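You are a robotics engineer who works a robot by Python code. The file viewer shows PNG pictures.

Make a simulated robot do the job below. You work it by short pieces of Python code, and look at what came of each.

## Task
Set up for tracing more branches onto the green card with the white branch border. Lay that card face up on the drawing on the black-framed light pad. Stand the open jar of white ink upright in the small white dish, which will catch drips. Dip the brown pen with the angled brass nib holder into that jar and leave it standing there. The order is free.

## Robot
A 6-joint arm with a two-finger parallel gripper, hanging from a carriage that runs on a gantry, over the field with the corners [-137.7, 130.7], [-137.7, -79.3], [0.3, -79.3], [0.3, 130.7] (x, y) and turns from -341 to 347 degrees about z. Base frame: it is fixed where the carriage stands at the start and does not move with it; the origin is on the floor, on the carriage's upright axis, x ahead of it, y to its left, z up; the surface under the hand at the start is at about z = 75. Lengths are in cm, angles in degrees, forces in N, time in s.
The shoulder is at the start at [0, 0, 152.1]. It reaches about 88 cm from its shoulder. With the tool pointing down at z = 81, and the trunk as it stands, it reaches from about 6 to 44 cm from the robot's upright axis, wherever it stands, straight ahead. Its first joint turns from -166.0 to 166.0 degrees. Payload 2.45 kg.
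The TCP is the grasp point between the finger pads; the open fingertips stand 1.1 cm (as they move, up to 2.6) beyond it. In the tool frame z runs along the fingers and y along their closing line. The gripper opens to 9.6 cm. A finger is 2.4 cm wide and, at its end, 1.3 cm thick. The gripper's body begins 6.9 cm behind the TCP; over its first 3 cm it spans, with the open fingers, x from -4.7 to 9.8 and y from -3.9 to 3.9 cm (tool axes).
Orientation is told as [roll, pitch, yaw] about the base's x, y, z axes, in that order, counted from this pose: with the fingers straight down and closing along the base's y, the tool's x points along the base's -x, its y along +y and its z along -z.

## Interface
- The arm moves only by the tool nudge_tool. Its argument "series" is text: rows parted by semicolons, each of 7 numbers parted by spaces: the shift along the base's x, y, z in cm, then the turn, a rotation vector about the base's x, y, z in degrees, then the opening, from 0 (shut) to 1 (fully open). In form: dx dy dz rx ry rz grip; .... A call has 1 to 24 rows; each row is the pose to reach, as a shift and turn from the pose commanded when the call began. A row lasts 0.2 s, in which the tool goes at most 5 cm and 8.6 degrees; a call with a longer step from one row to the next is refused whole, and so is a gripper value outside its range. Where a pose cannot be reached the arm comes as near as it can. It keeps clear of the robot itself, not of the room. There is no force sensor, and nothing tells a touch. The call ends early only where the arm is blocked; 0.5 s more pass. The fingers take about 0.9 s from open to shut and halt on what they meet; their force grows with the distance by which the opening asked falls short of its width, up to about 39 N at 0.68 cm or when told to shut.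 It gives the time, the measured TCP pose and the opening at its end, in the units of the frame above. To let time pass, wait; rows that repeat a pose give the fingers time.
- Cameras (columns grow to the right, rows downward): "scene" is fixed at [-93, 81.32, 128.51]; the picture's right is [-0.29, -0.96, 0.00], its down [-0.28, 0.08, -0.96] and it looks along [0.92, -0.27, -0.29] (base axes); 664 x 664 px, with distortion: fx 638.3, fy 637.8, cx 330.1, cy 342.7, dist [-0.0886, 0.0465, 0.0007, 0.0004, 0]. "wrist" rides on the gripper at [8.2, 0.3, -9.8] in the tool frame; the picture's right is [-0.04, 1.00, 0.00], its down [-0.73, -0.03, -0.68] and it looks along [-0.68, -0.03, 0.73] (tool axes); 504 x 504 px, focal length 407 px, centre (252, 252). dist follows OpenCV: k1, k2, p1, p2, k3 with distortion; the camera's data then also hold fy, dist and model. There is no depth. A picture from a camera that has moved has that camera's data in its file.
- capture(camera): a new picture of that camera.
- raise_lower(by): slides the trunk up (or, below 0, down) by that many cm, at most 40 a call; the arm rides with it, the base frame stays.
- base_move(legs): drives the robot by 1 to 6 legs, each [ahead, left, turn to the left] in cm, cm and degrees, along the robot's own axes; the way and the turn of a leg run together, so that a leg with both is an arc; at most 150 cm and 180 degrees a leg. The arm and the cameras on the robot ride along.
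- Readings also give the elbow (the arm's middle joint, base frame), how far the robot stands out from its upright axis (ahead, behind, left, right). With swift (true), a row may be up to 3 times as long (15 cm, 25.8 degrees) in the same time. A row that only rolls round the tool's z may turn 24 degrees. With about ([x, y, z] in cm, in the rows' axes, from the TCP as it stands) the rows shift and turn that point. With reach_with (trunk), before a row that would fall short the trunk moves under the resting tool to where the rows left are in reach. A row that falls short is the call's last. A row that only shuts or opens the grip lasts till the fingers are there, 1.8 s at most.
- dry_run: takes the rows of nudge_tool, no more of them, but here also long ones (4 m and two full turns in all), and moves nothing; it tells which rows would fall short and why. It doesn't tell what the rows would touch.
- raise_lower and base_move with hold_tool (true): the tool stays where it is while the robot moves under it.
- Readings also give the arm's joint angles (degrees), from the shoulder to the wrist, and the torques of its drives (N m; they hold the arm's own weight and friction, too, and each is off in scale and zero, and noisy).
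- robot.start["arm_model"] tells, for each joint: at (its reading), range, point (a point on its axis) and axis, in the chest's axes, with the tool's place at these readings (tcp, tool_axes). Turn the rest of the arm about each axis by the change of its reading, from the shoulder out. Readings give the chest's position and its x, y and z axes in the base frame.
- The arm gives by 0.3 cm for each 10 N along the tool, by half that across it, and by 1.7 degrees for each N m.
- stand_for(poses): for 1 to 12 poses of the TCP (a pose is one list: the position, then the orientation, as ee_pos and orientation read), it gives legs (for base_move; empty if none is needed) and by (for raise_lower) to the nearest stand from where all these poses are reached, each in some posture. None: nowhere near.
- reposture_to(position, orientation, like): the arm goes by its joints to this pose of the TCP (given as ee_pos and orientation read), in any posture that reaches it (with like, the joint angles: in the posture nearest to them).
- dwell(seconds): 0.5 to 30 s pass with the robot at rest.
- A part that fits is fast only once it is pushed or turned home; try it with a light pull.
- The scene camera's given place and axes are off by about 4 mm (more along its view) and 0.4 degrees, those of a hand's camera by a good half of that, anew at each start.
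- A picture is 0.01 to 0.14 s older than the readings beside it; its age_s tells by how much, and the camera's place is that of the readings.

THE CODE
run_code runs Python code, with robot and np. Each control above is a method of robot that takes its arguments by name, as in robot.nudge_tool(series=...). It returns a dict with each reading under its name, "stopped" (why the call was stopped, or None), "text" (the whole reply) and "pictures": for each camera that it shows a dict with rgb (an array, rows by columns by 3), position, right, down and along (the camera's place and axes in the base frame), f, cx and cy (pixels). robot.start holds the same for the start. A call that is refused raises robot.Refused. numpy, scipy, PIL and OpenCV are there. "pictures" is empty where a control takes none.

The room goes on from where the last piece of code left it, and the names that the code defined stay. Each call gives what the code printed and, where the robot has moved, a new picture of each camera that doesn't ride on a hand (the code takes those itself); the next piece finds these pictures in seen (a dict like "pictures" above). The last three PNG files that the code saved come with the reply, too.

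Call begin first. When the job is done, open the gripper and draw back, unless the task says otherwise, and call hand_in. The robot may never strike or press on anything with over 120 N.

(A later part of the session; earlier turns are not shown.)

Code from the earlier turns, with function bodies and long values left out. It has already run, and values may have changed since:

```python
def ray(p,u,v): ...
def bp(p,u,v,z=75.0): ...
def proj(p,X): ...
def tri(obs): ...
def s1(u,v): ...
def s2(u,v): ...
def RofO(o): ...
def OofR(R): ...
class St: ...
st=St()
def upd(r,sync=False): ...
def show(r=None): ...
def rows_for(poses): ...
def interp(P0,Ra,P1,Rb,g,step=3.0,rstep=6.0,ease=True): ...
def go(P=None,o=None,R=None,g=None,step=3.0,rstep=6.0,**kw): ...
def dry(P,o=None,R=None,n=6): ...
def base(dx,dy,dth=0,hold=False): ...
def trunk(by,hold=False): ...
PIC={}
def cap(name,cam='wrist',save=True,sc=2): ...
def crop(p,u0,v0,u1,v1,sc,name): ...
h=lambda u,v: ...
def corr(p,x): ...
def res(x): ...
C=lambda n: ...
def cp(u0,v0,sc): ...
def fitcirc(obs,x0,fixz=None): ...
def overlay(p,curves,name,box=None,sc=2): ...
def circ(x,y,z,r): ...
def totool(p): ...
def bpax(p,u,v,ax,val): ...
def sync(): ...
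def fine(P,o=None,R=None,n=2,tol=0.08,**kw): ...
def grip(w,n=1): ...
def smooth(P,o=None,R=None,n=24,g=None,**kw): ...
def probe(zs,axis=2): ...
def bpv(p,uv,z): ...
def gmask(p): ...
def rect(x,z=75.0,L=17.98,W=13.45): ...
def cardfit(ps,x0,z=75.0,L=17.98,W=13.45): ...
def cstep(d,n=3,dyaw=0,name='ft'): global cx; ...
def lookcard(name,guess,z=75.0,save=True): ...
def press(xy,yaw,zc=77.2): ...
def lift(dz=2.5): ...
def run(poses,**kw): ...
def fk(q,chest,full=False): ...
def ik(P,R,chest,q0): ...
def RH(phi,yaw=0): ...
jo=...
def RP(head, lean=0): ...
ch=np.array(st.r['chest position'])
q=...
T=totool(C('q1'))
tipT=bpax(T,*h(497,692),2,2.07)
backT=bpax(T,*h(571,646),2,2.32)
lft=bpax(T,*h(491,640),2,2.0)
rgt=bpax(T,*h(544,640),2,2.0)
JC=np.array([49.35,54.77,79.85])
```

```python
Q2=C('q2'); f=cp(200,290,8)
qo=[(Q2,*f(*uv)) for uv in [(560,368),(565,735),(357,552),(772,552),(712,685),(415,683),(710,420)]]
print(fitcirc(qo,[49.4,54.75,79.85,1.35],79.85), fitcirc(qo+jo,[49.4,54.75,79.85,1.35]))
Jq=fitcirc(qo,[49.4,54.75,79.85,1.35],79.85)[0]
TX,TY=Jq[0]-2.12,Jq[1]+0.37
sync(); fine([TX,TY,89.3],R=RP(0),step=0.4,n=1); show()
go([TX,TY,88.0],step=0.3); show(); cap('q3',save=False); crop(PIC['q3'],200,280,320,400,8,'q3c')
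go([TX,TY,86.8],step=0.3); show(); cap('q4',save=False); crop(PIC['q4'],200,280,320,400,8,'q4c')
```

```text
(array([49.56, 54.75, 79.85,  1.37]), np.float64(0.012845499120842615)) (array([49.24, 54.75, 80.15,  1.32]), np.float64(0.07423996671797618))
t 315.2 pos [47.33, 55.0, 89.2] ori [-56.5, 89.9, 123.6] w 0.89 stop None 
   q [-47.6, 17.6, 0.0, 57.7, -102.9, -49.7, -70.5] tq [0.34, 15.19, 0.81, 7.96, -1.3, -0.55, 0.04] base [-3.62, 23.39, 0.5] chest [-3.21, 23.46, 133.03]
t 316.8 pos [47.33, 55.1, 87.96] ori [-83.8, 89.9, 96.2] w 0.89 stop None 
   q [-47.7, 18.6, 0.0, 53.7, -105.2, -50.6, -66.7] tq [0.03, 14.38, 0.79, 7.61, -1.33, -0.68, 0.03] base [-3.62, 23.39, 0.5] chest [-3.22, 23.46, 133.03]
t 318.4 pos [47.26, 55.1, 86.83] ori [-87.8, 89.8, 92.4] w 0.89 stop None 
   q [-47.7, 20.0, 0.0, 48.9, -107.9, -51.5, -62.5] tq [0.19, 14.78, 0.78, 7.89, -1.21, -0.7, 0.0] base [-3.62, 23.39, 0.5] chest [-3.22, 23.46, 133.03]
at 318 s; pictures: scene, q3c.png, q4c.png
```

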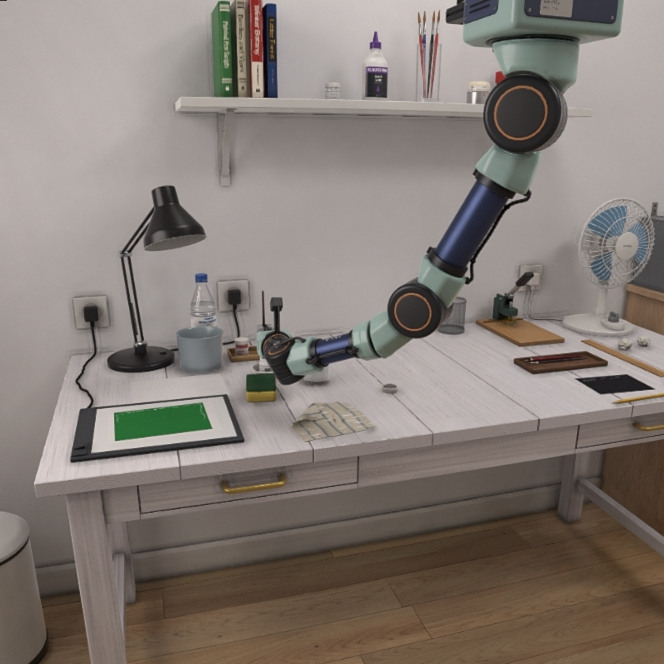

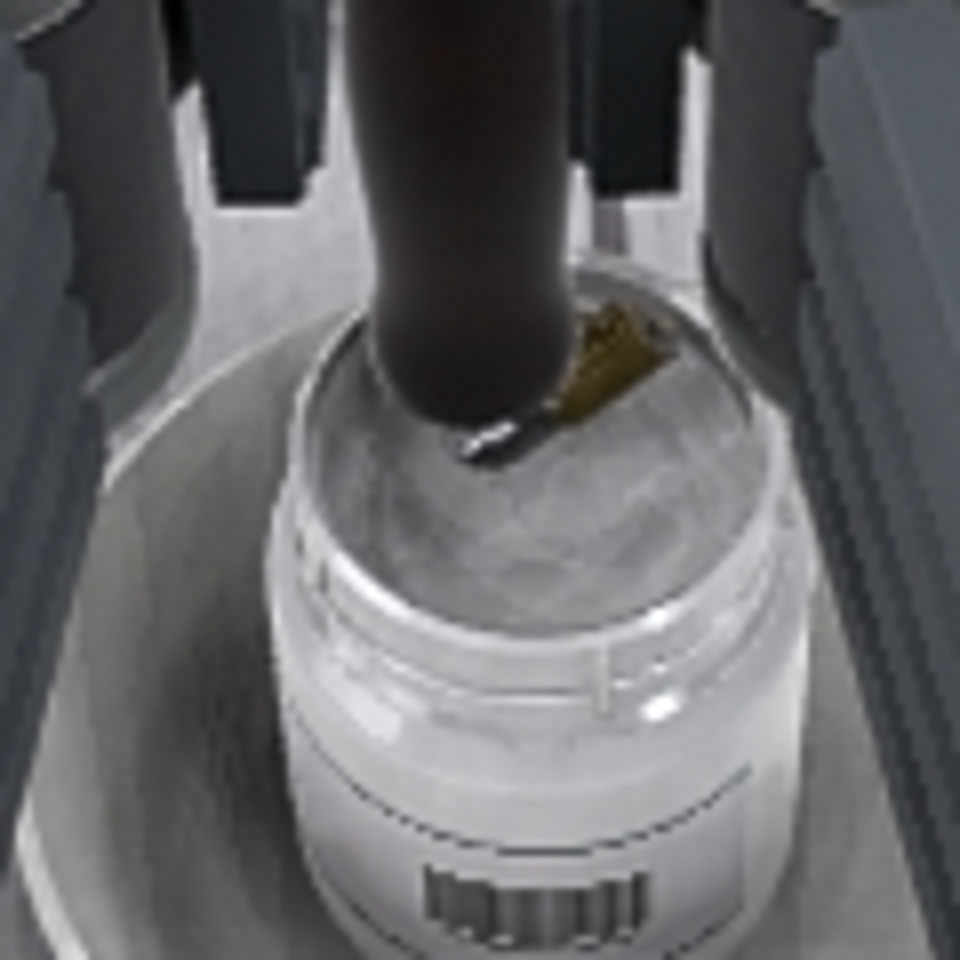

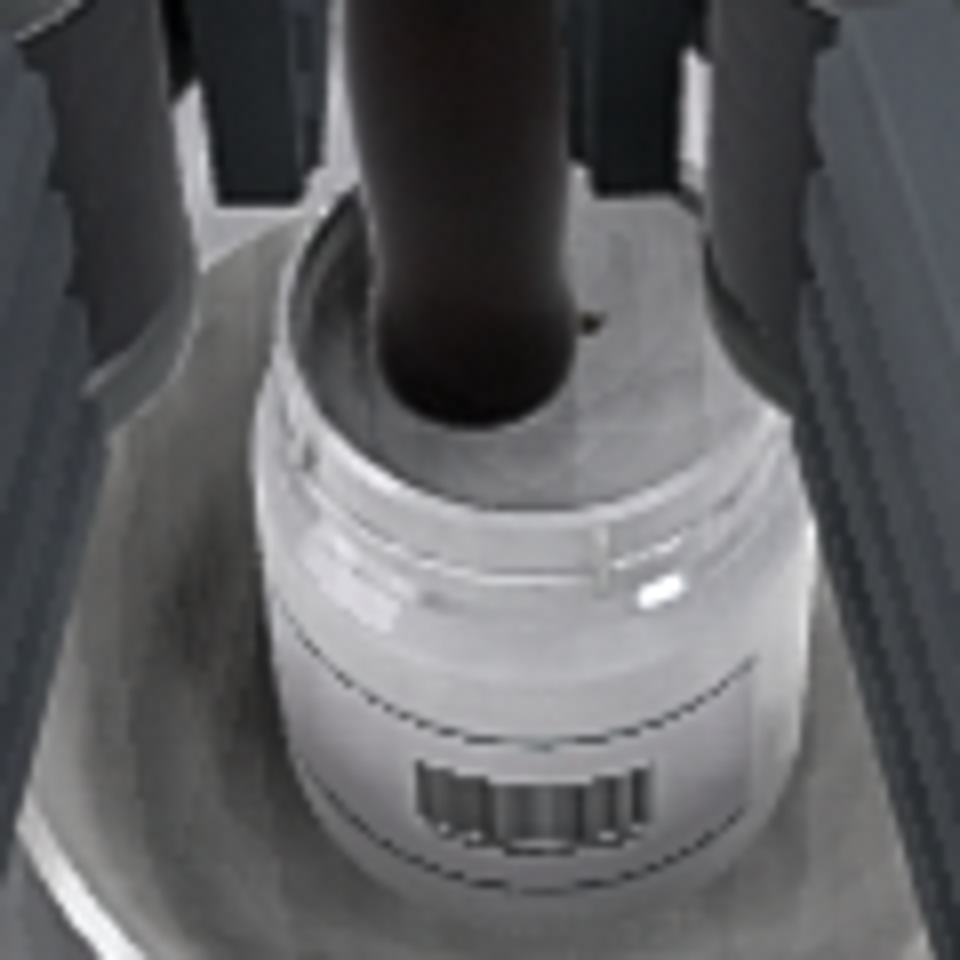

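```python
tp=np.array([-9.0,-0.54,2.07])
sync()
t0=st.P+st.R@tp; t1=np.array([48.6,54.75+0.76,76.5]); print(t0,t1)
def leanpath(a,b,n):
    ps=[]
    for t in a+(b-a)*np.arange(1,n+1)/n:
        R=RP(0,20*t); ps.append((t0+(t1-t0)*t-R@tp,R,st.g))
    return ps
run(leanpath(0,0.5,10)); show(); cap('q5',save=False); crop(PIC['q5'],190,250,330,390,7,'q5c')
print('tip',np.array(st.r['ee_pos'])+RofO(st.r['orientation'])@tp)
run(leanpath(0.5,1,10)); show(); cap('q6'); crop(PIC['q6'],190,250,330,390,7,'q6c')
print('tip',np.array(st.r['ee_pos'])+RofO(st.r['orientation'])@tp)
```

```text
[49.33 55.68 77.83] [48.6  55.51 76.5 ]
t 320.8 pos [48.65, 54.93, 86.23] ori [2.8, 79.6, -177.2] w 0.89 stop None 
   q [-46.0, 18.9, 0.0, 57.9, -88.4, -45.7, -82.1] tq [0.73, 15.88, 0.79, 7.86, -1.4, -0.14, 0.05] base [-3.62, 23.39, 0.5] chest [-3.21, 23.46, 133.03]
tip [49.06 55.39 77.  ]
t 323.3 pos [49.8, 54.92, 85.55] ori [0.9, 69.7, -179.2] w 0.89 stop None 
   q [-43.9, 20.2, 0.0, 61.8, -69.1, -44.7, -99.7] tq [0.94, 15.82, 0.79, 8.12, -1.16, 0.2, 0.02] base [-3.62, 23.39, 0.5] chest [-3.21, 23.46, 133.03]
tip [48.62 55.41 76.39]
at 323 s; pictures: scene, q5c.png, q6.png, q6c.png
```

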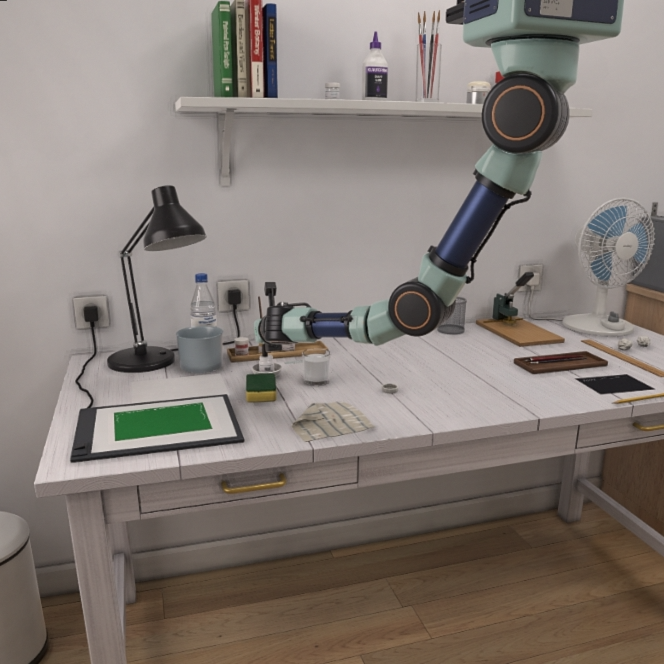

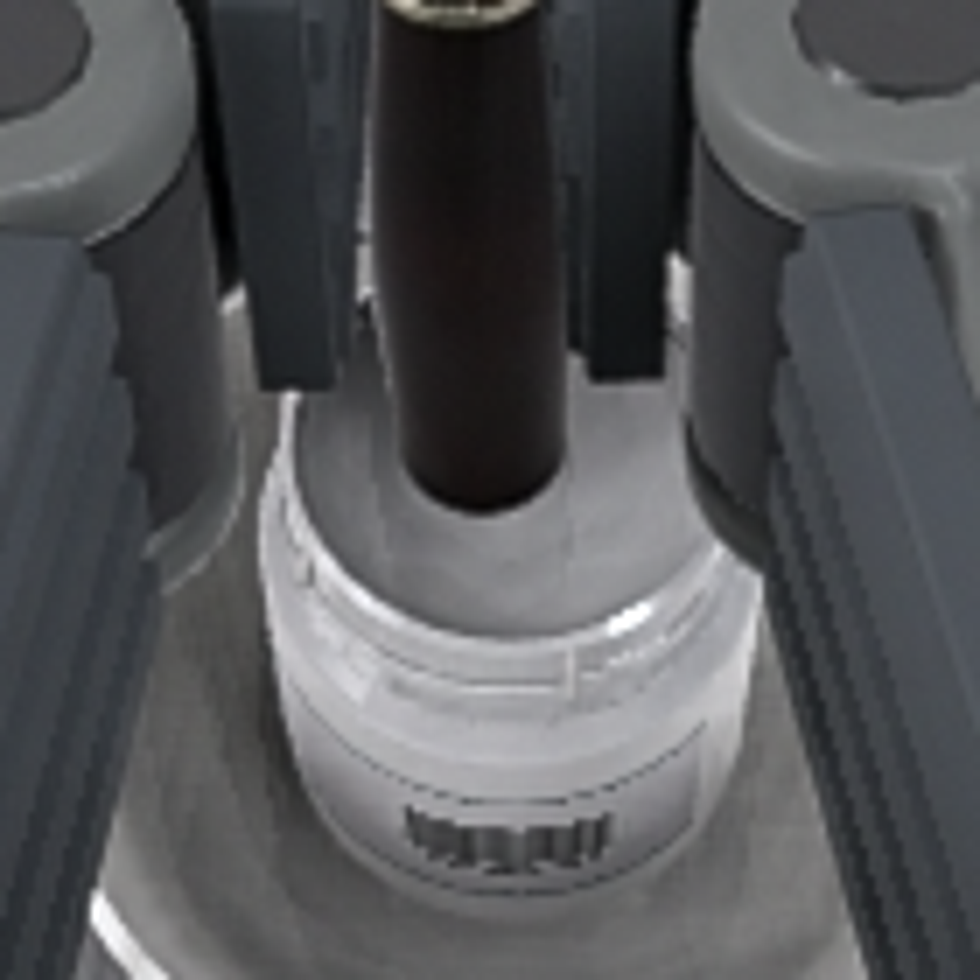

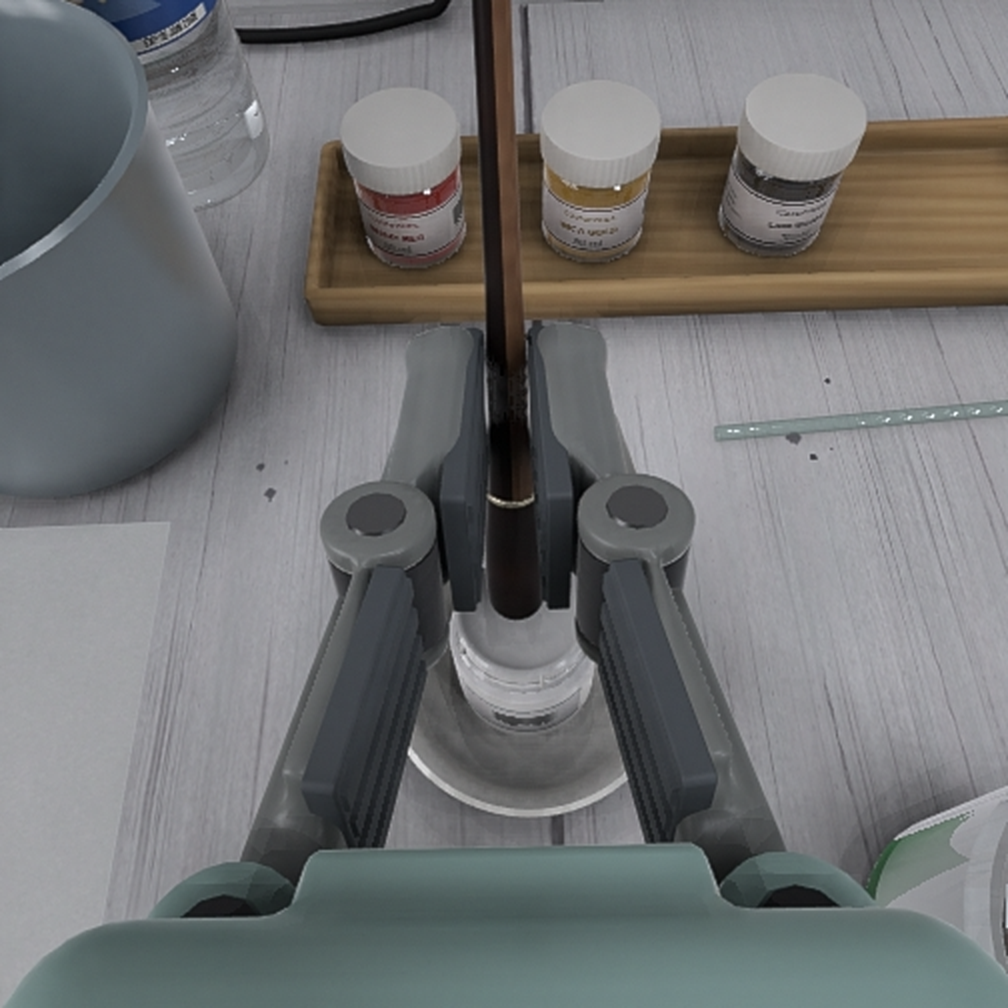

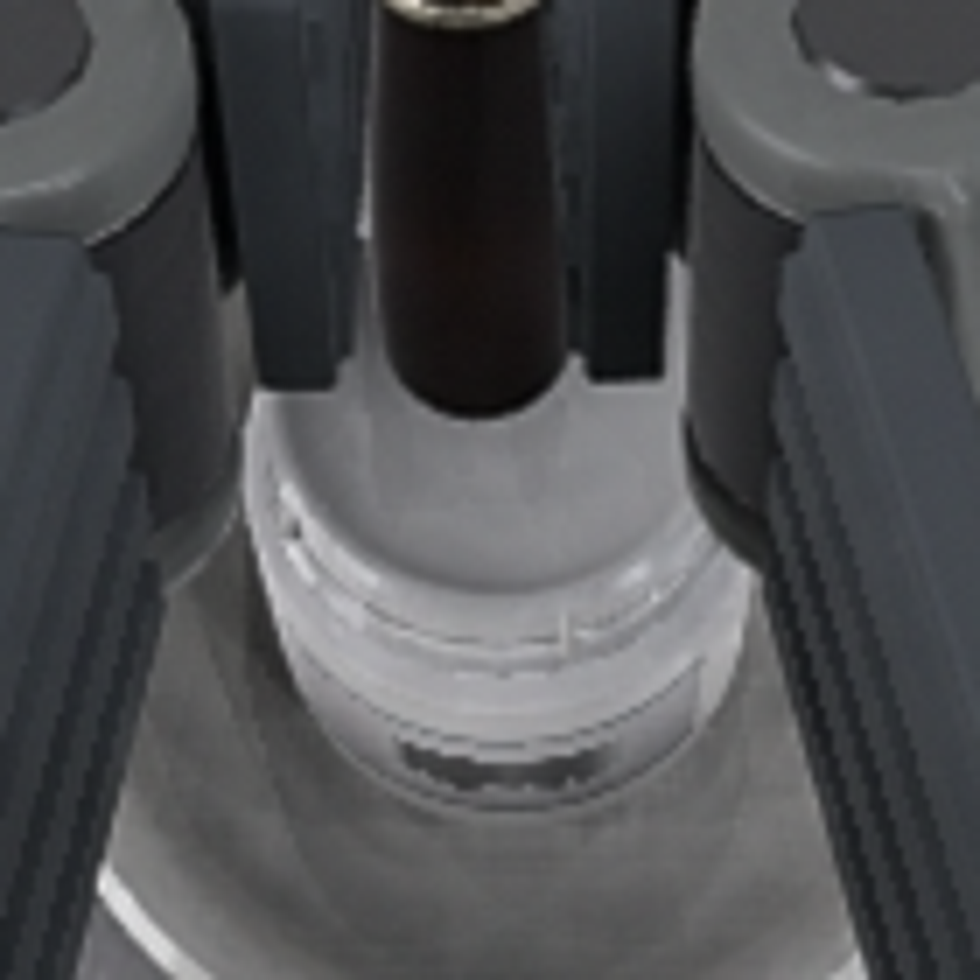

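```python
run([(st.P,st.R,w/9.6) for w in (0.6,0.9,1.25,1.25,1.25,1.25)]); show(); cap('r1')
run([(st.P,st.R,w/9.6) for w in (1.6,2.0,2.4,2.8,3.2,3.6,4.0,4.5,4.5)]); robot.dwell(seconds=1); show(); cap('r2')
```

```text
t 324.6 pos [49.81, 54.92, 85.54] ori [0.9, 69.7, -179.2] w 1.24 stop None 
   q [-43.9, 20.2, 0.0, 61.7, -69.1, -44.7, -99.7] tq [0.31, 15.6, 0.81, 8.18, -1.2, 0.24, 0.01] base [-3.62, 23.39, 0.5] chest [-3.21, 23.46, 133.03]
t 326.8 pos [49.81, 54.92, 85.54] ori [1.0, 69.6, -179.2] w 4.53 stop None 
   q [-43.9, 20.2, 0.0, 61.7, -69.1, -44.7, -99.7] tq [0.33, 15.78, 0.73, 8.25, -1.21, 0.24, 0.02] base [-3.62, 23.39, 0.5] chest [-3.21, 23.46, 133.03]
at 328 s; pictures: scene, r1.png, r2.png
```

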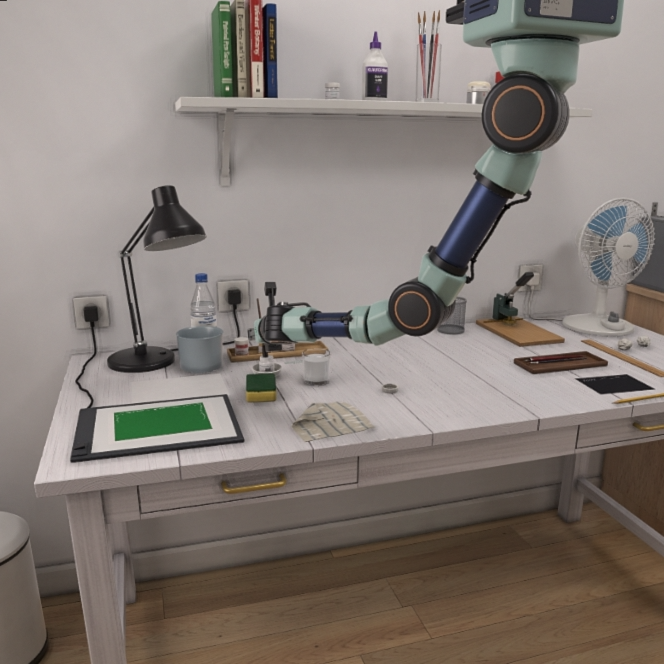

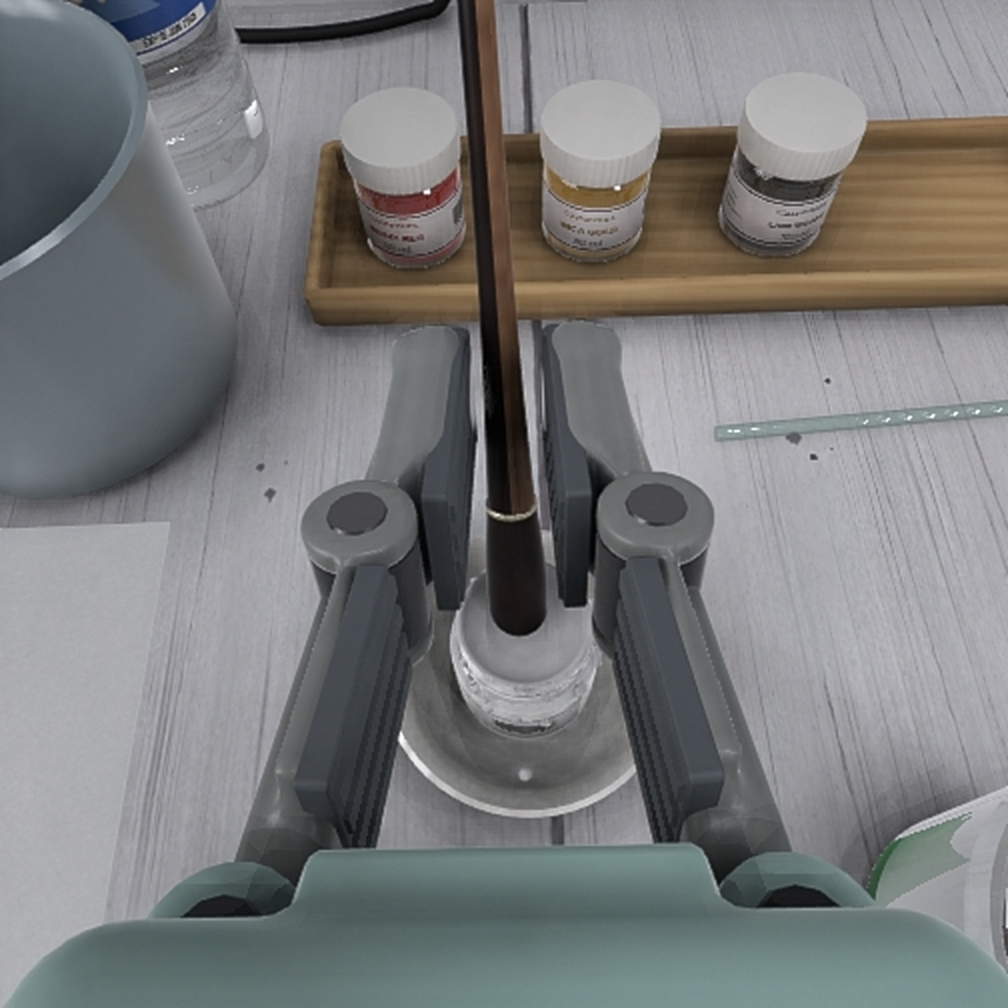

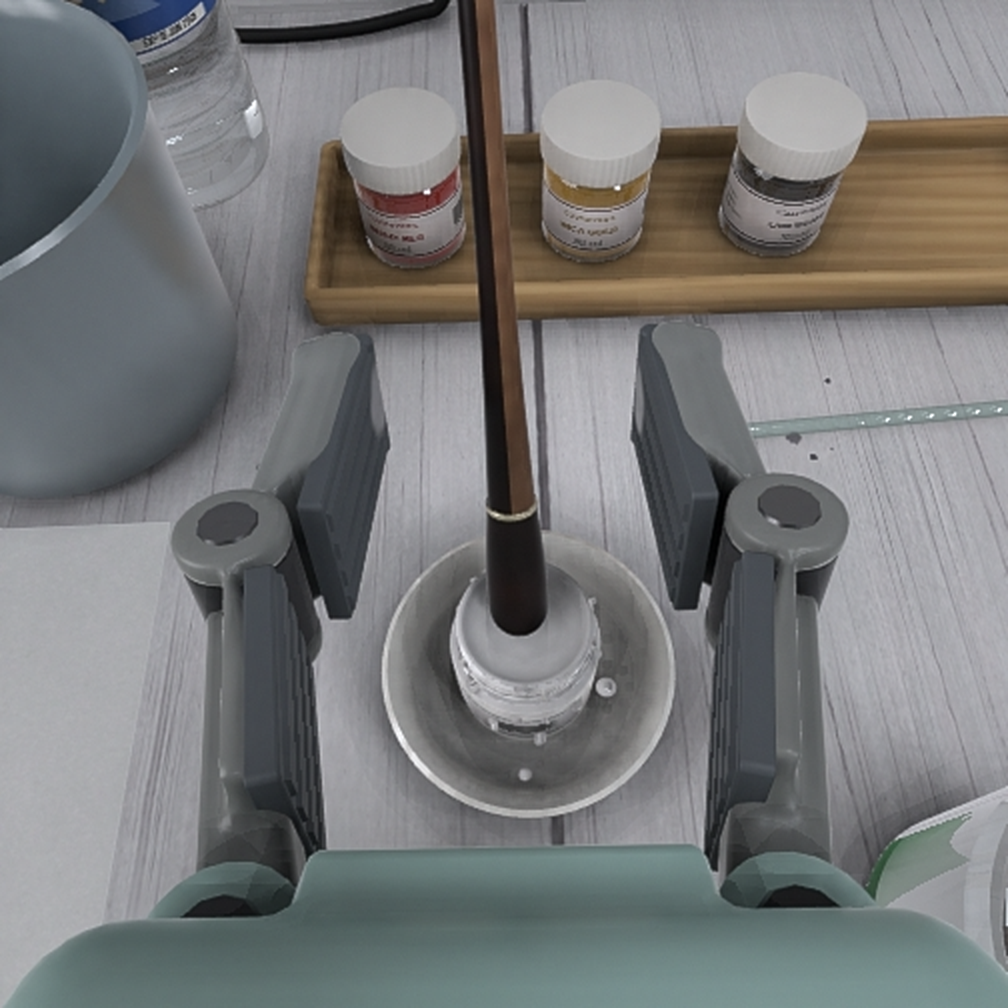

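```python
crop(PIC['r2'],180,250,350,420,6,'r2c')
smooth(st.P-7*st.R[:,2],n=14); show(); cap('r3'); 
robot.dwell(seconds=5); cap('r4',save=False); crop(PIC['r4'],190,190,340,340,7,'r4c')
```

```text
t 331.1 pos [43.23, 54.74, 87.92] ori [1.0, 69.6, -179.2] w 4.53 stop None 
   q [-50.4, 11.0, 0.0, 79.5, -64.2, -54.0, -106.6] tq [0.33, 12.82, 0.69, 8.21, -1.39, 0.44, 0.03] base [-3.62, 23.39, 0.5] chest [-3.22, 23.45, 133.03]
at 336 s; pictures: scene, r2c.png, r3.png, r4c.png
```

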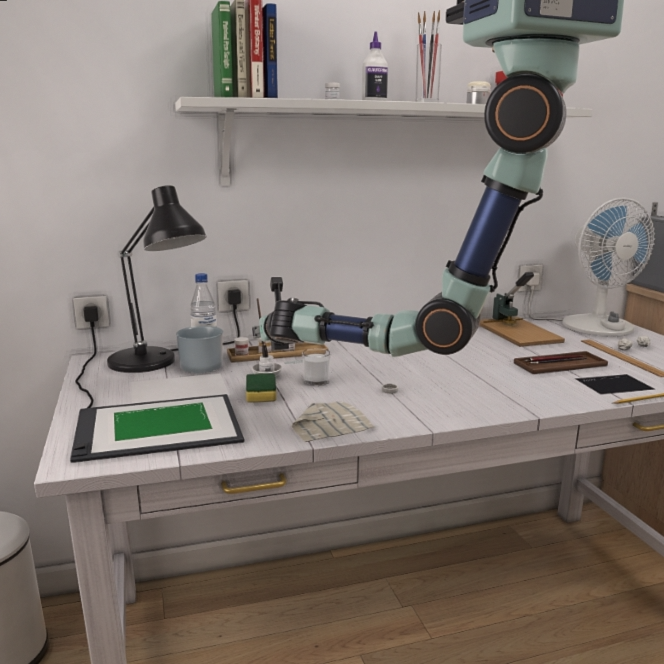

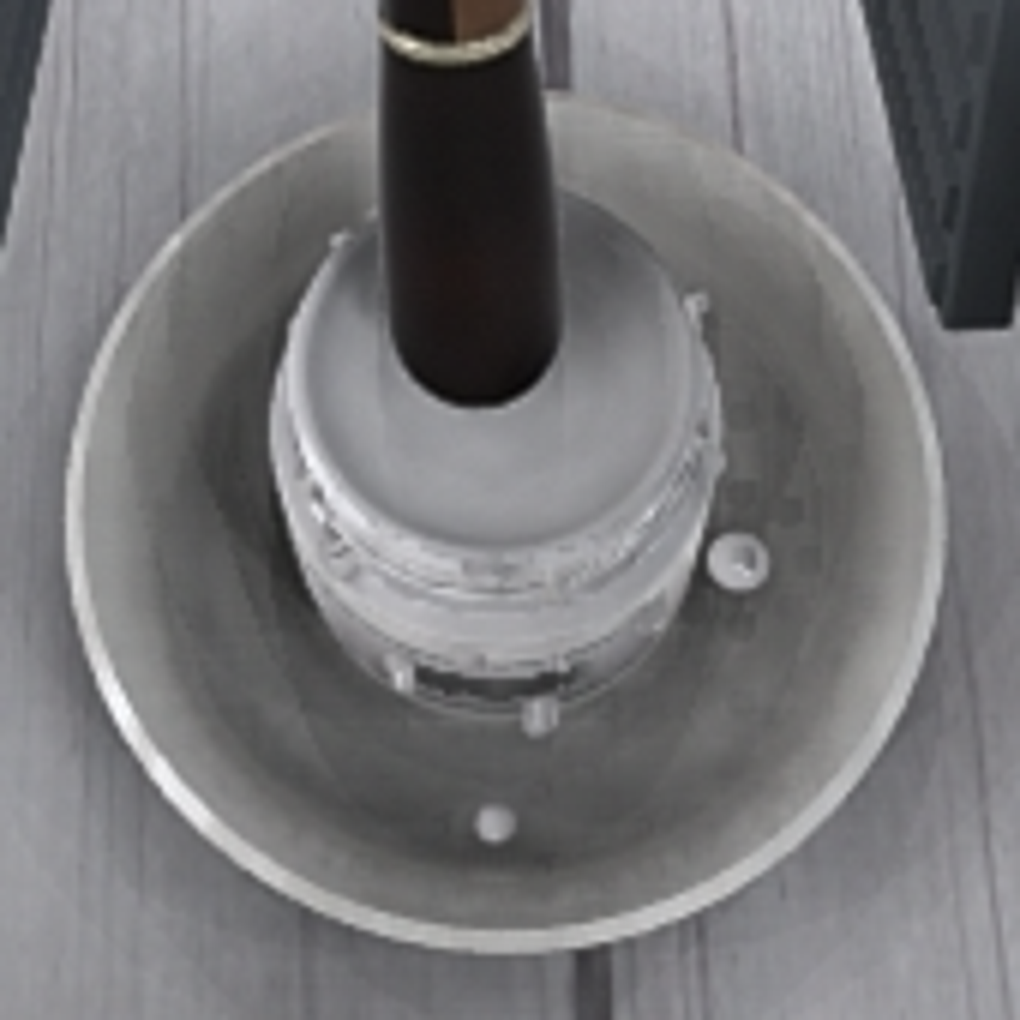

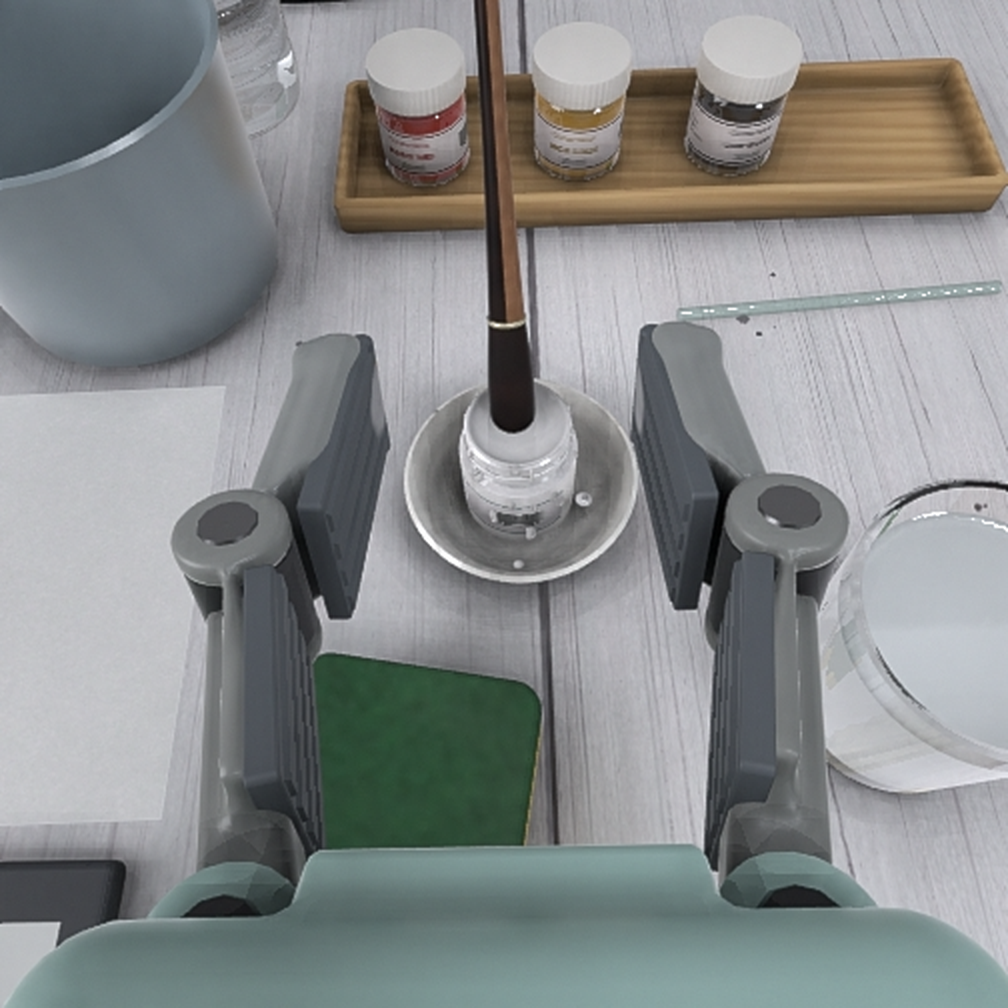

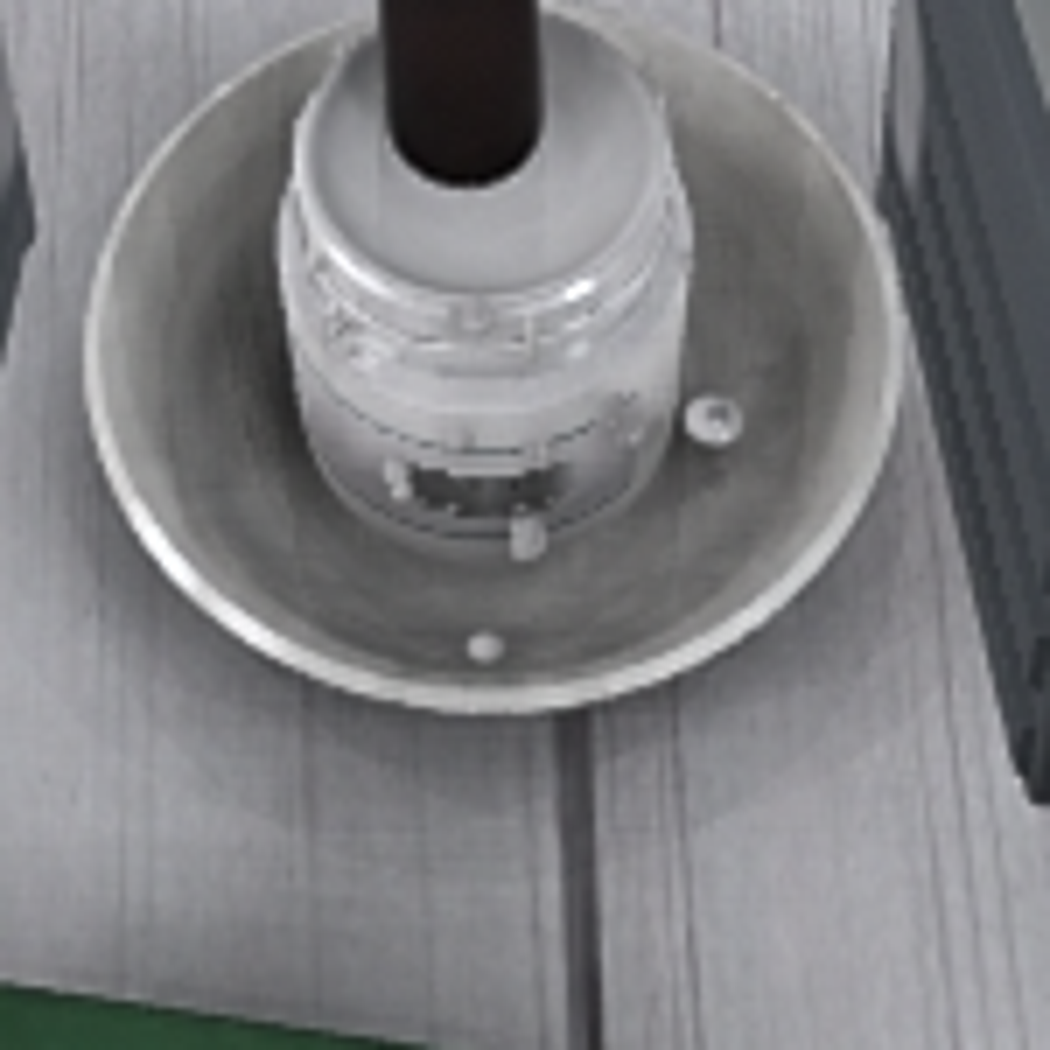

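```python
smooth(st.P+[-8,0,6],n=12); grip(9.6)
print(dry([36,66,92],R=RP(-40,0)))
base(0,22); show()
go([36,66,92],R=RP(-40,0),step=2,rstep=4); show(); cap('r5')
R5=C('r5'); R4=C('r4'); f=cp(190,190,7); f2=cp(180,250,6); R2=C('r2')
print(fitcirc([(R4,*f(*uv)) for uv in [(298,160),(350,265),(480,310),(610,268),(668,165),(620,45)]]+[(R2,*f2(*uv)) for uv in [(288,385),(350,515),(490,568),(635,518),(700,385),(640,235)]],[49.3,54.75,79.9,1.5]))
overlay(R5,[circ(49.3,54.75,79.85,1.51),circ(49.3,54.75,75.85,1.72)],'r5c',(190,190,330,330),7)
```

```text
would fall short: row 5, 6 (row 5: the arm is stretched; short by 1.5 cm and 6.0 degrees; the last pose is in reach with the trunk moved by -20.0 cm; with reach_with the robot looks for a place from which the rows are in reach)
t 341.6 pos [34.88, 77.47, 93.9] ori [0.9, 69.6, -179.0] w 9.56 stop None 
   q [-60.2, 3.7, 0.0, 99.9, -61.4, -68.7, -114.8] tq [0.43, 10.64, 0.82, 8.15, -1.44, 0.56, 0.03] base [-3.51, 46.01, 0.6] chest [-3.49, 45.78, 132.98]
t 344.9 pos [36.28, 66.07, 91.92] ori [65.6, 89.9, -154.4] w 9.56 stop None 
   q [-56.1, 13.1, 0.0, 69.6, -89.1, -96.6, -82.7] tq [0.04, 12.23, 0.76, 6.74, -1.69, -0.25, 0.05] base [-3.45, 45.89, 0.7] chest [-3.52, 45.69, 133.11]
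(array([49.51, 54.67, 79.8 ,  1.5 ]), np.float64(0.008699447566479062))
at 345 s; pictures: scene, r5.png, r5c.png
```

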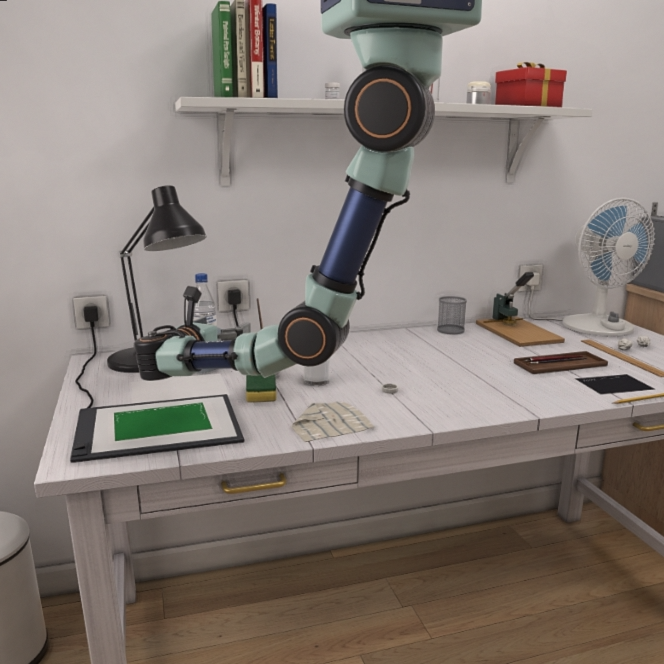

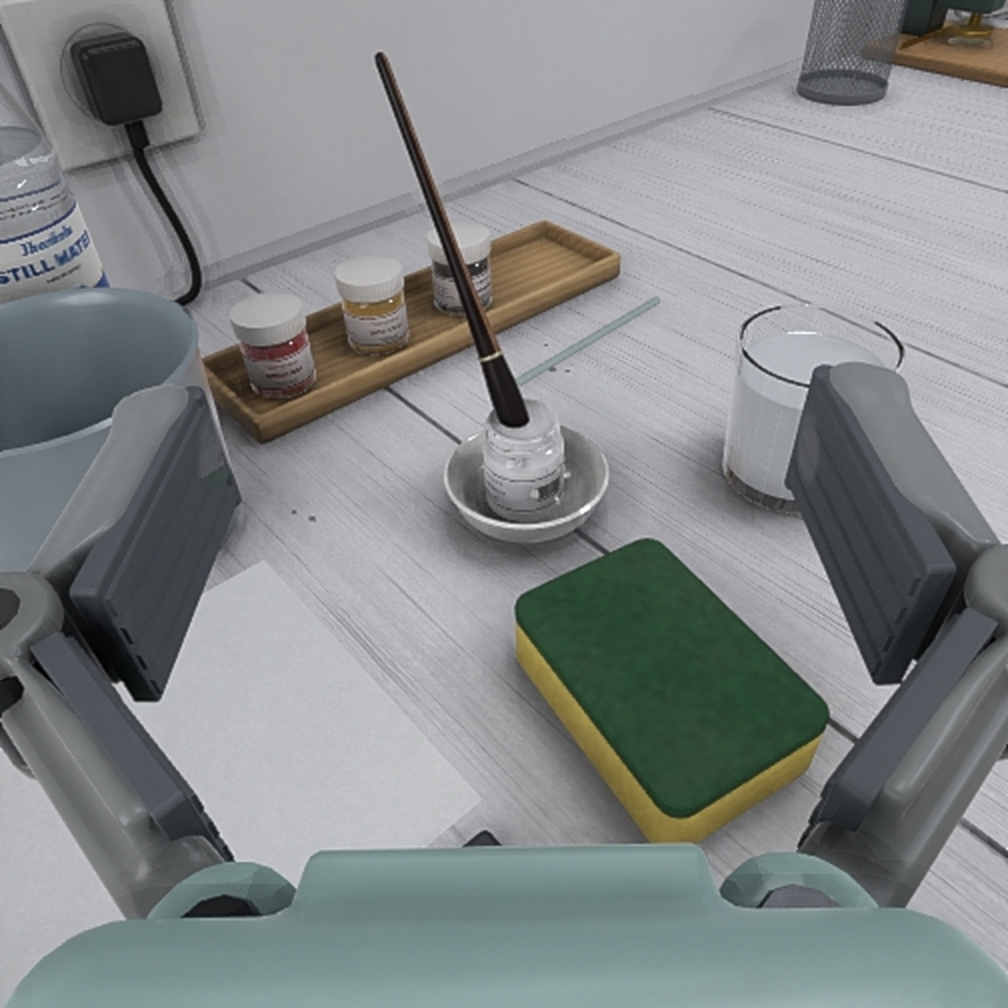

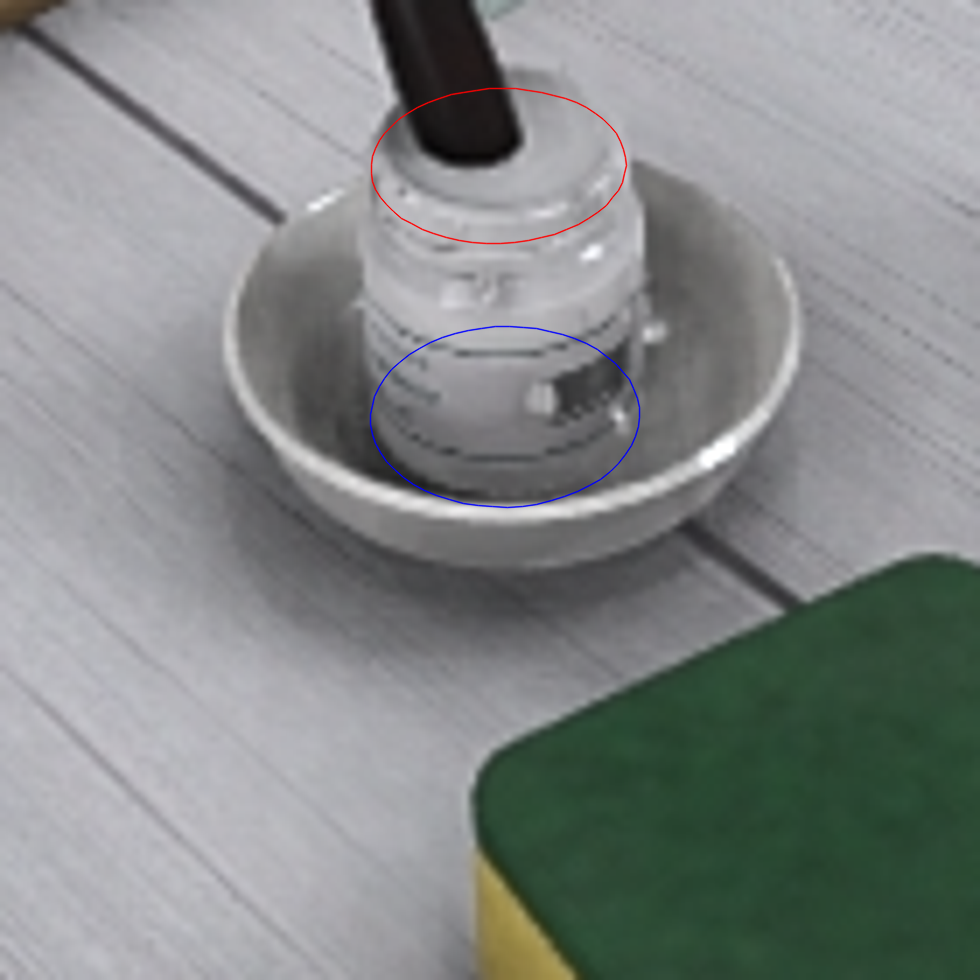

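```python
base(-12,0); trunk(14); base(-18,-35); robot.dwell(seconds=5); show()
s=cap('fin','scene',save=False); crop(s,50,270,384,470,4,'fin1'); crop(s,330,270,664,470,4,'fin2')
```

```text
t 351.1 pos [6.51, 30.66, 105.89] ori [55.3, 89.8, -164.3] w 9.56 stop None 
   q [-56.1, 13.1, 0.0, 69.8, -89.1, -96.6, -83.0] tq [0.3, 12.81, 0.85, 6.57, -1.74, -0.27, 0.03] base [-33.12, 10.04, 0.8] chest [-33.0, 10.27, 146.96]
at 356 s; pictures: scene, fin1.png, fin2.png
```

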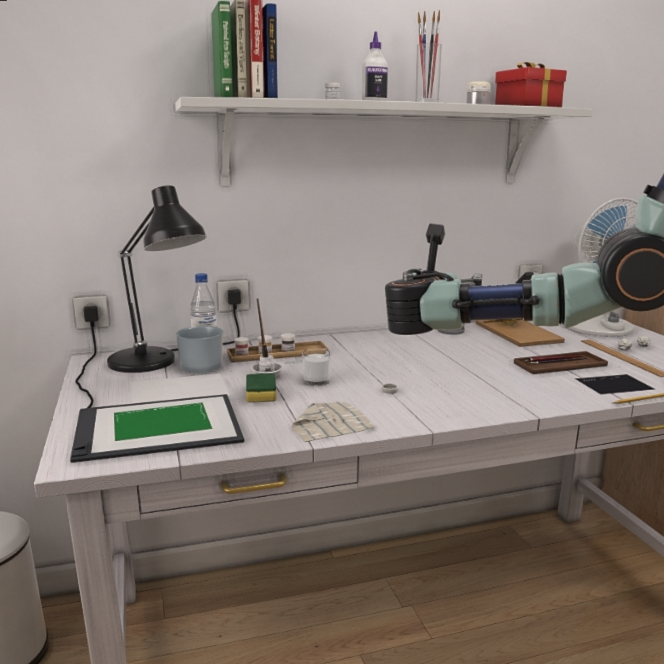

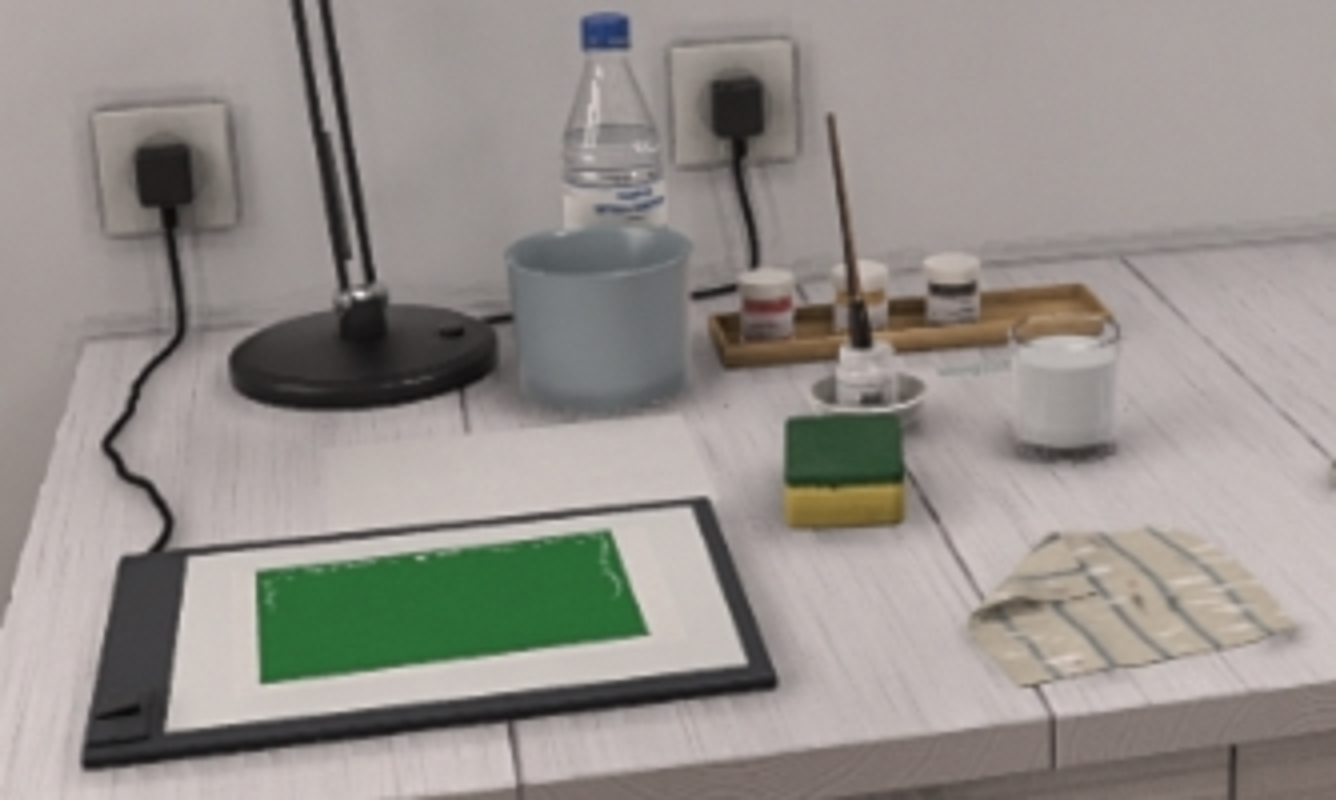

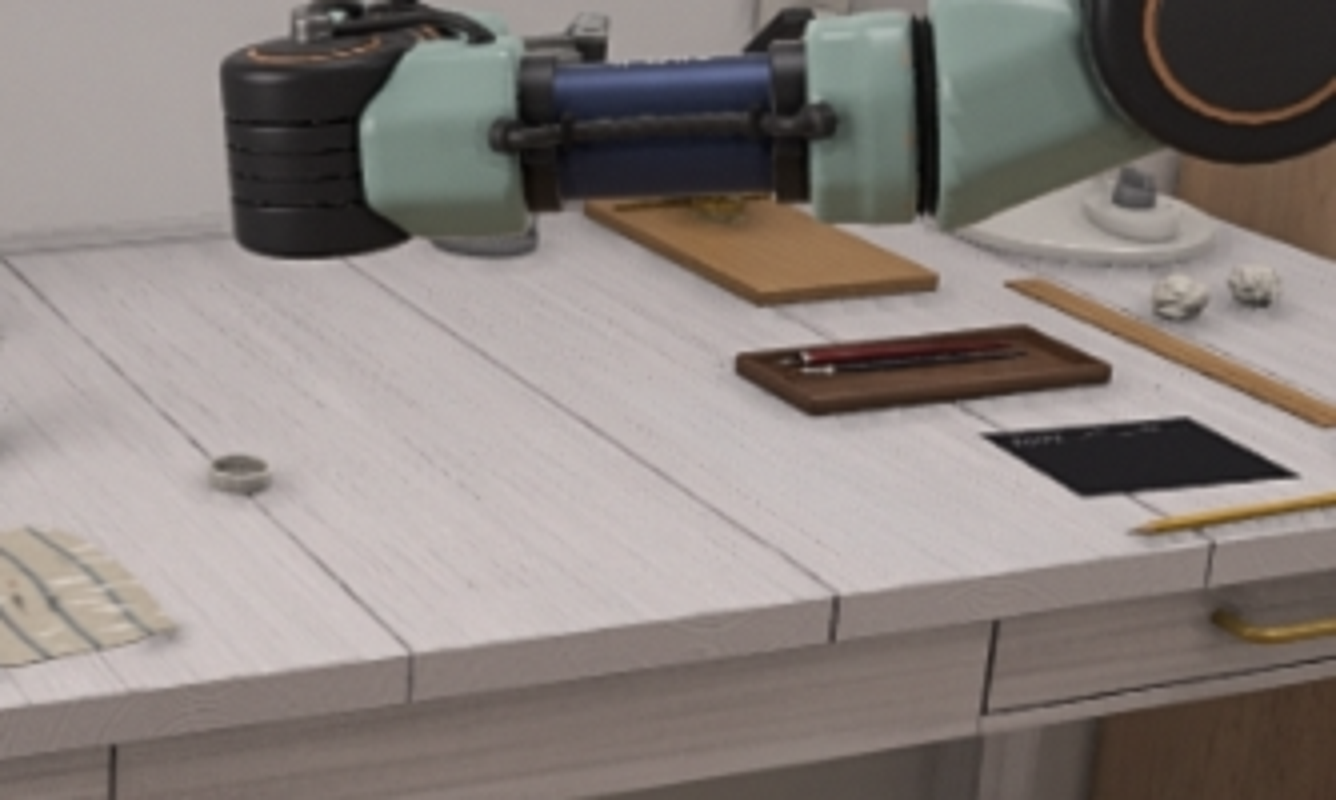

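Request:
hand_in()

```text
Handed in.
```

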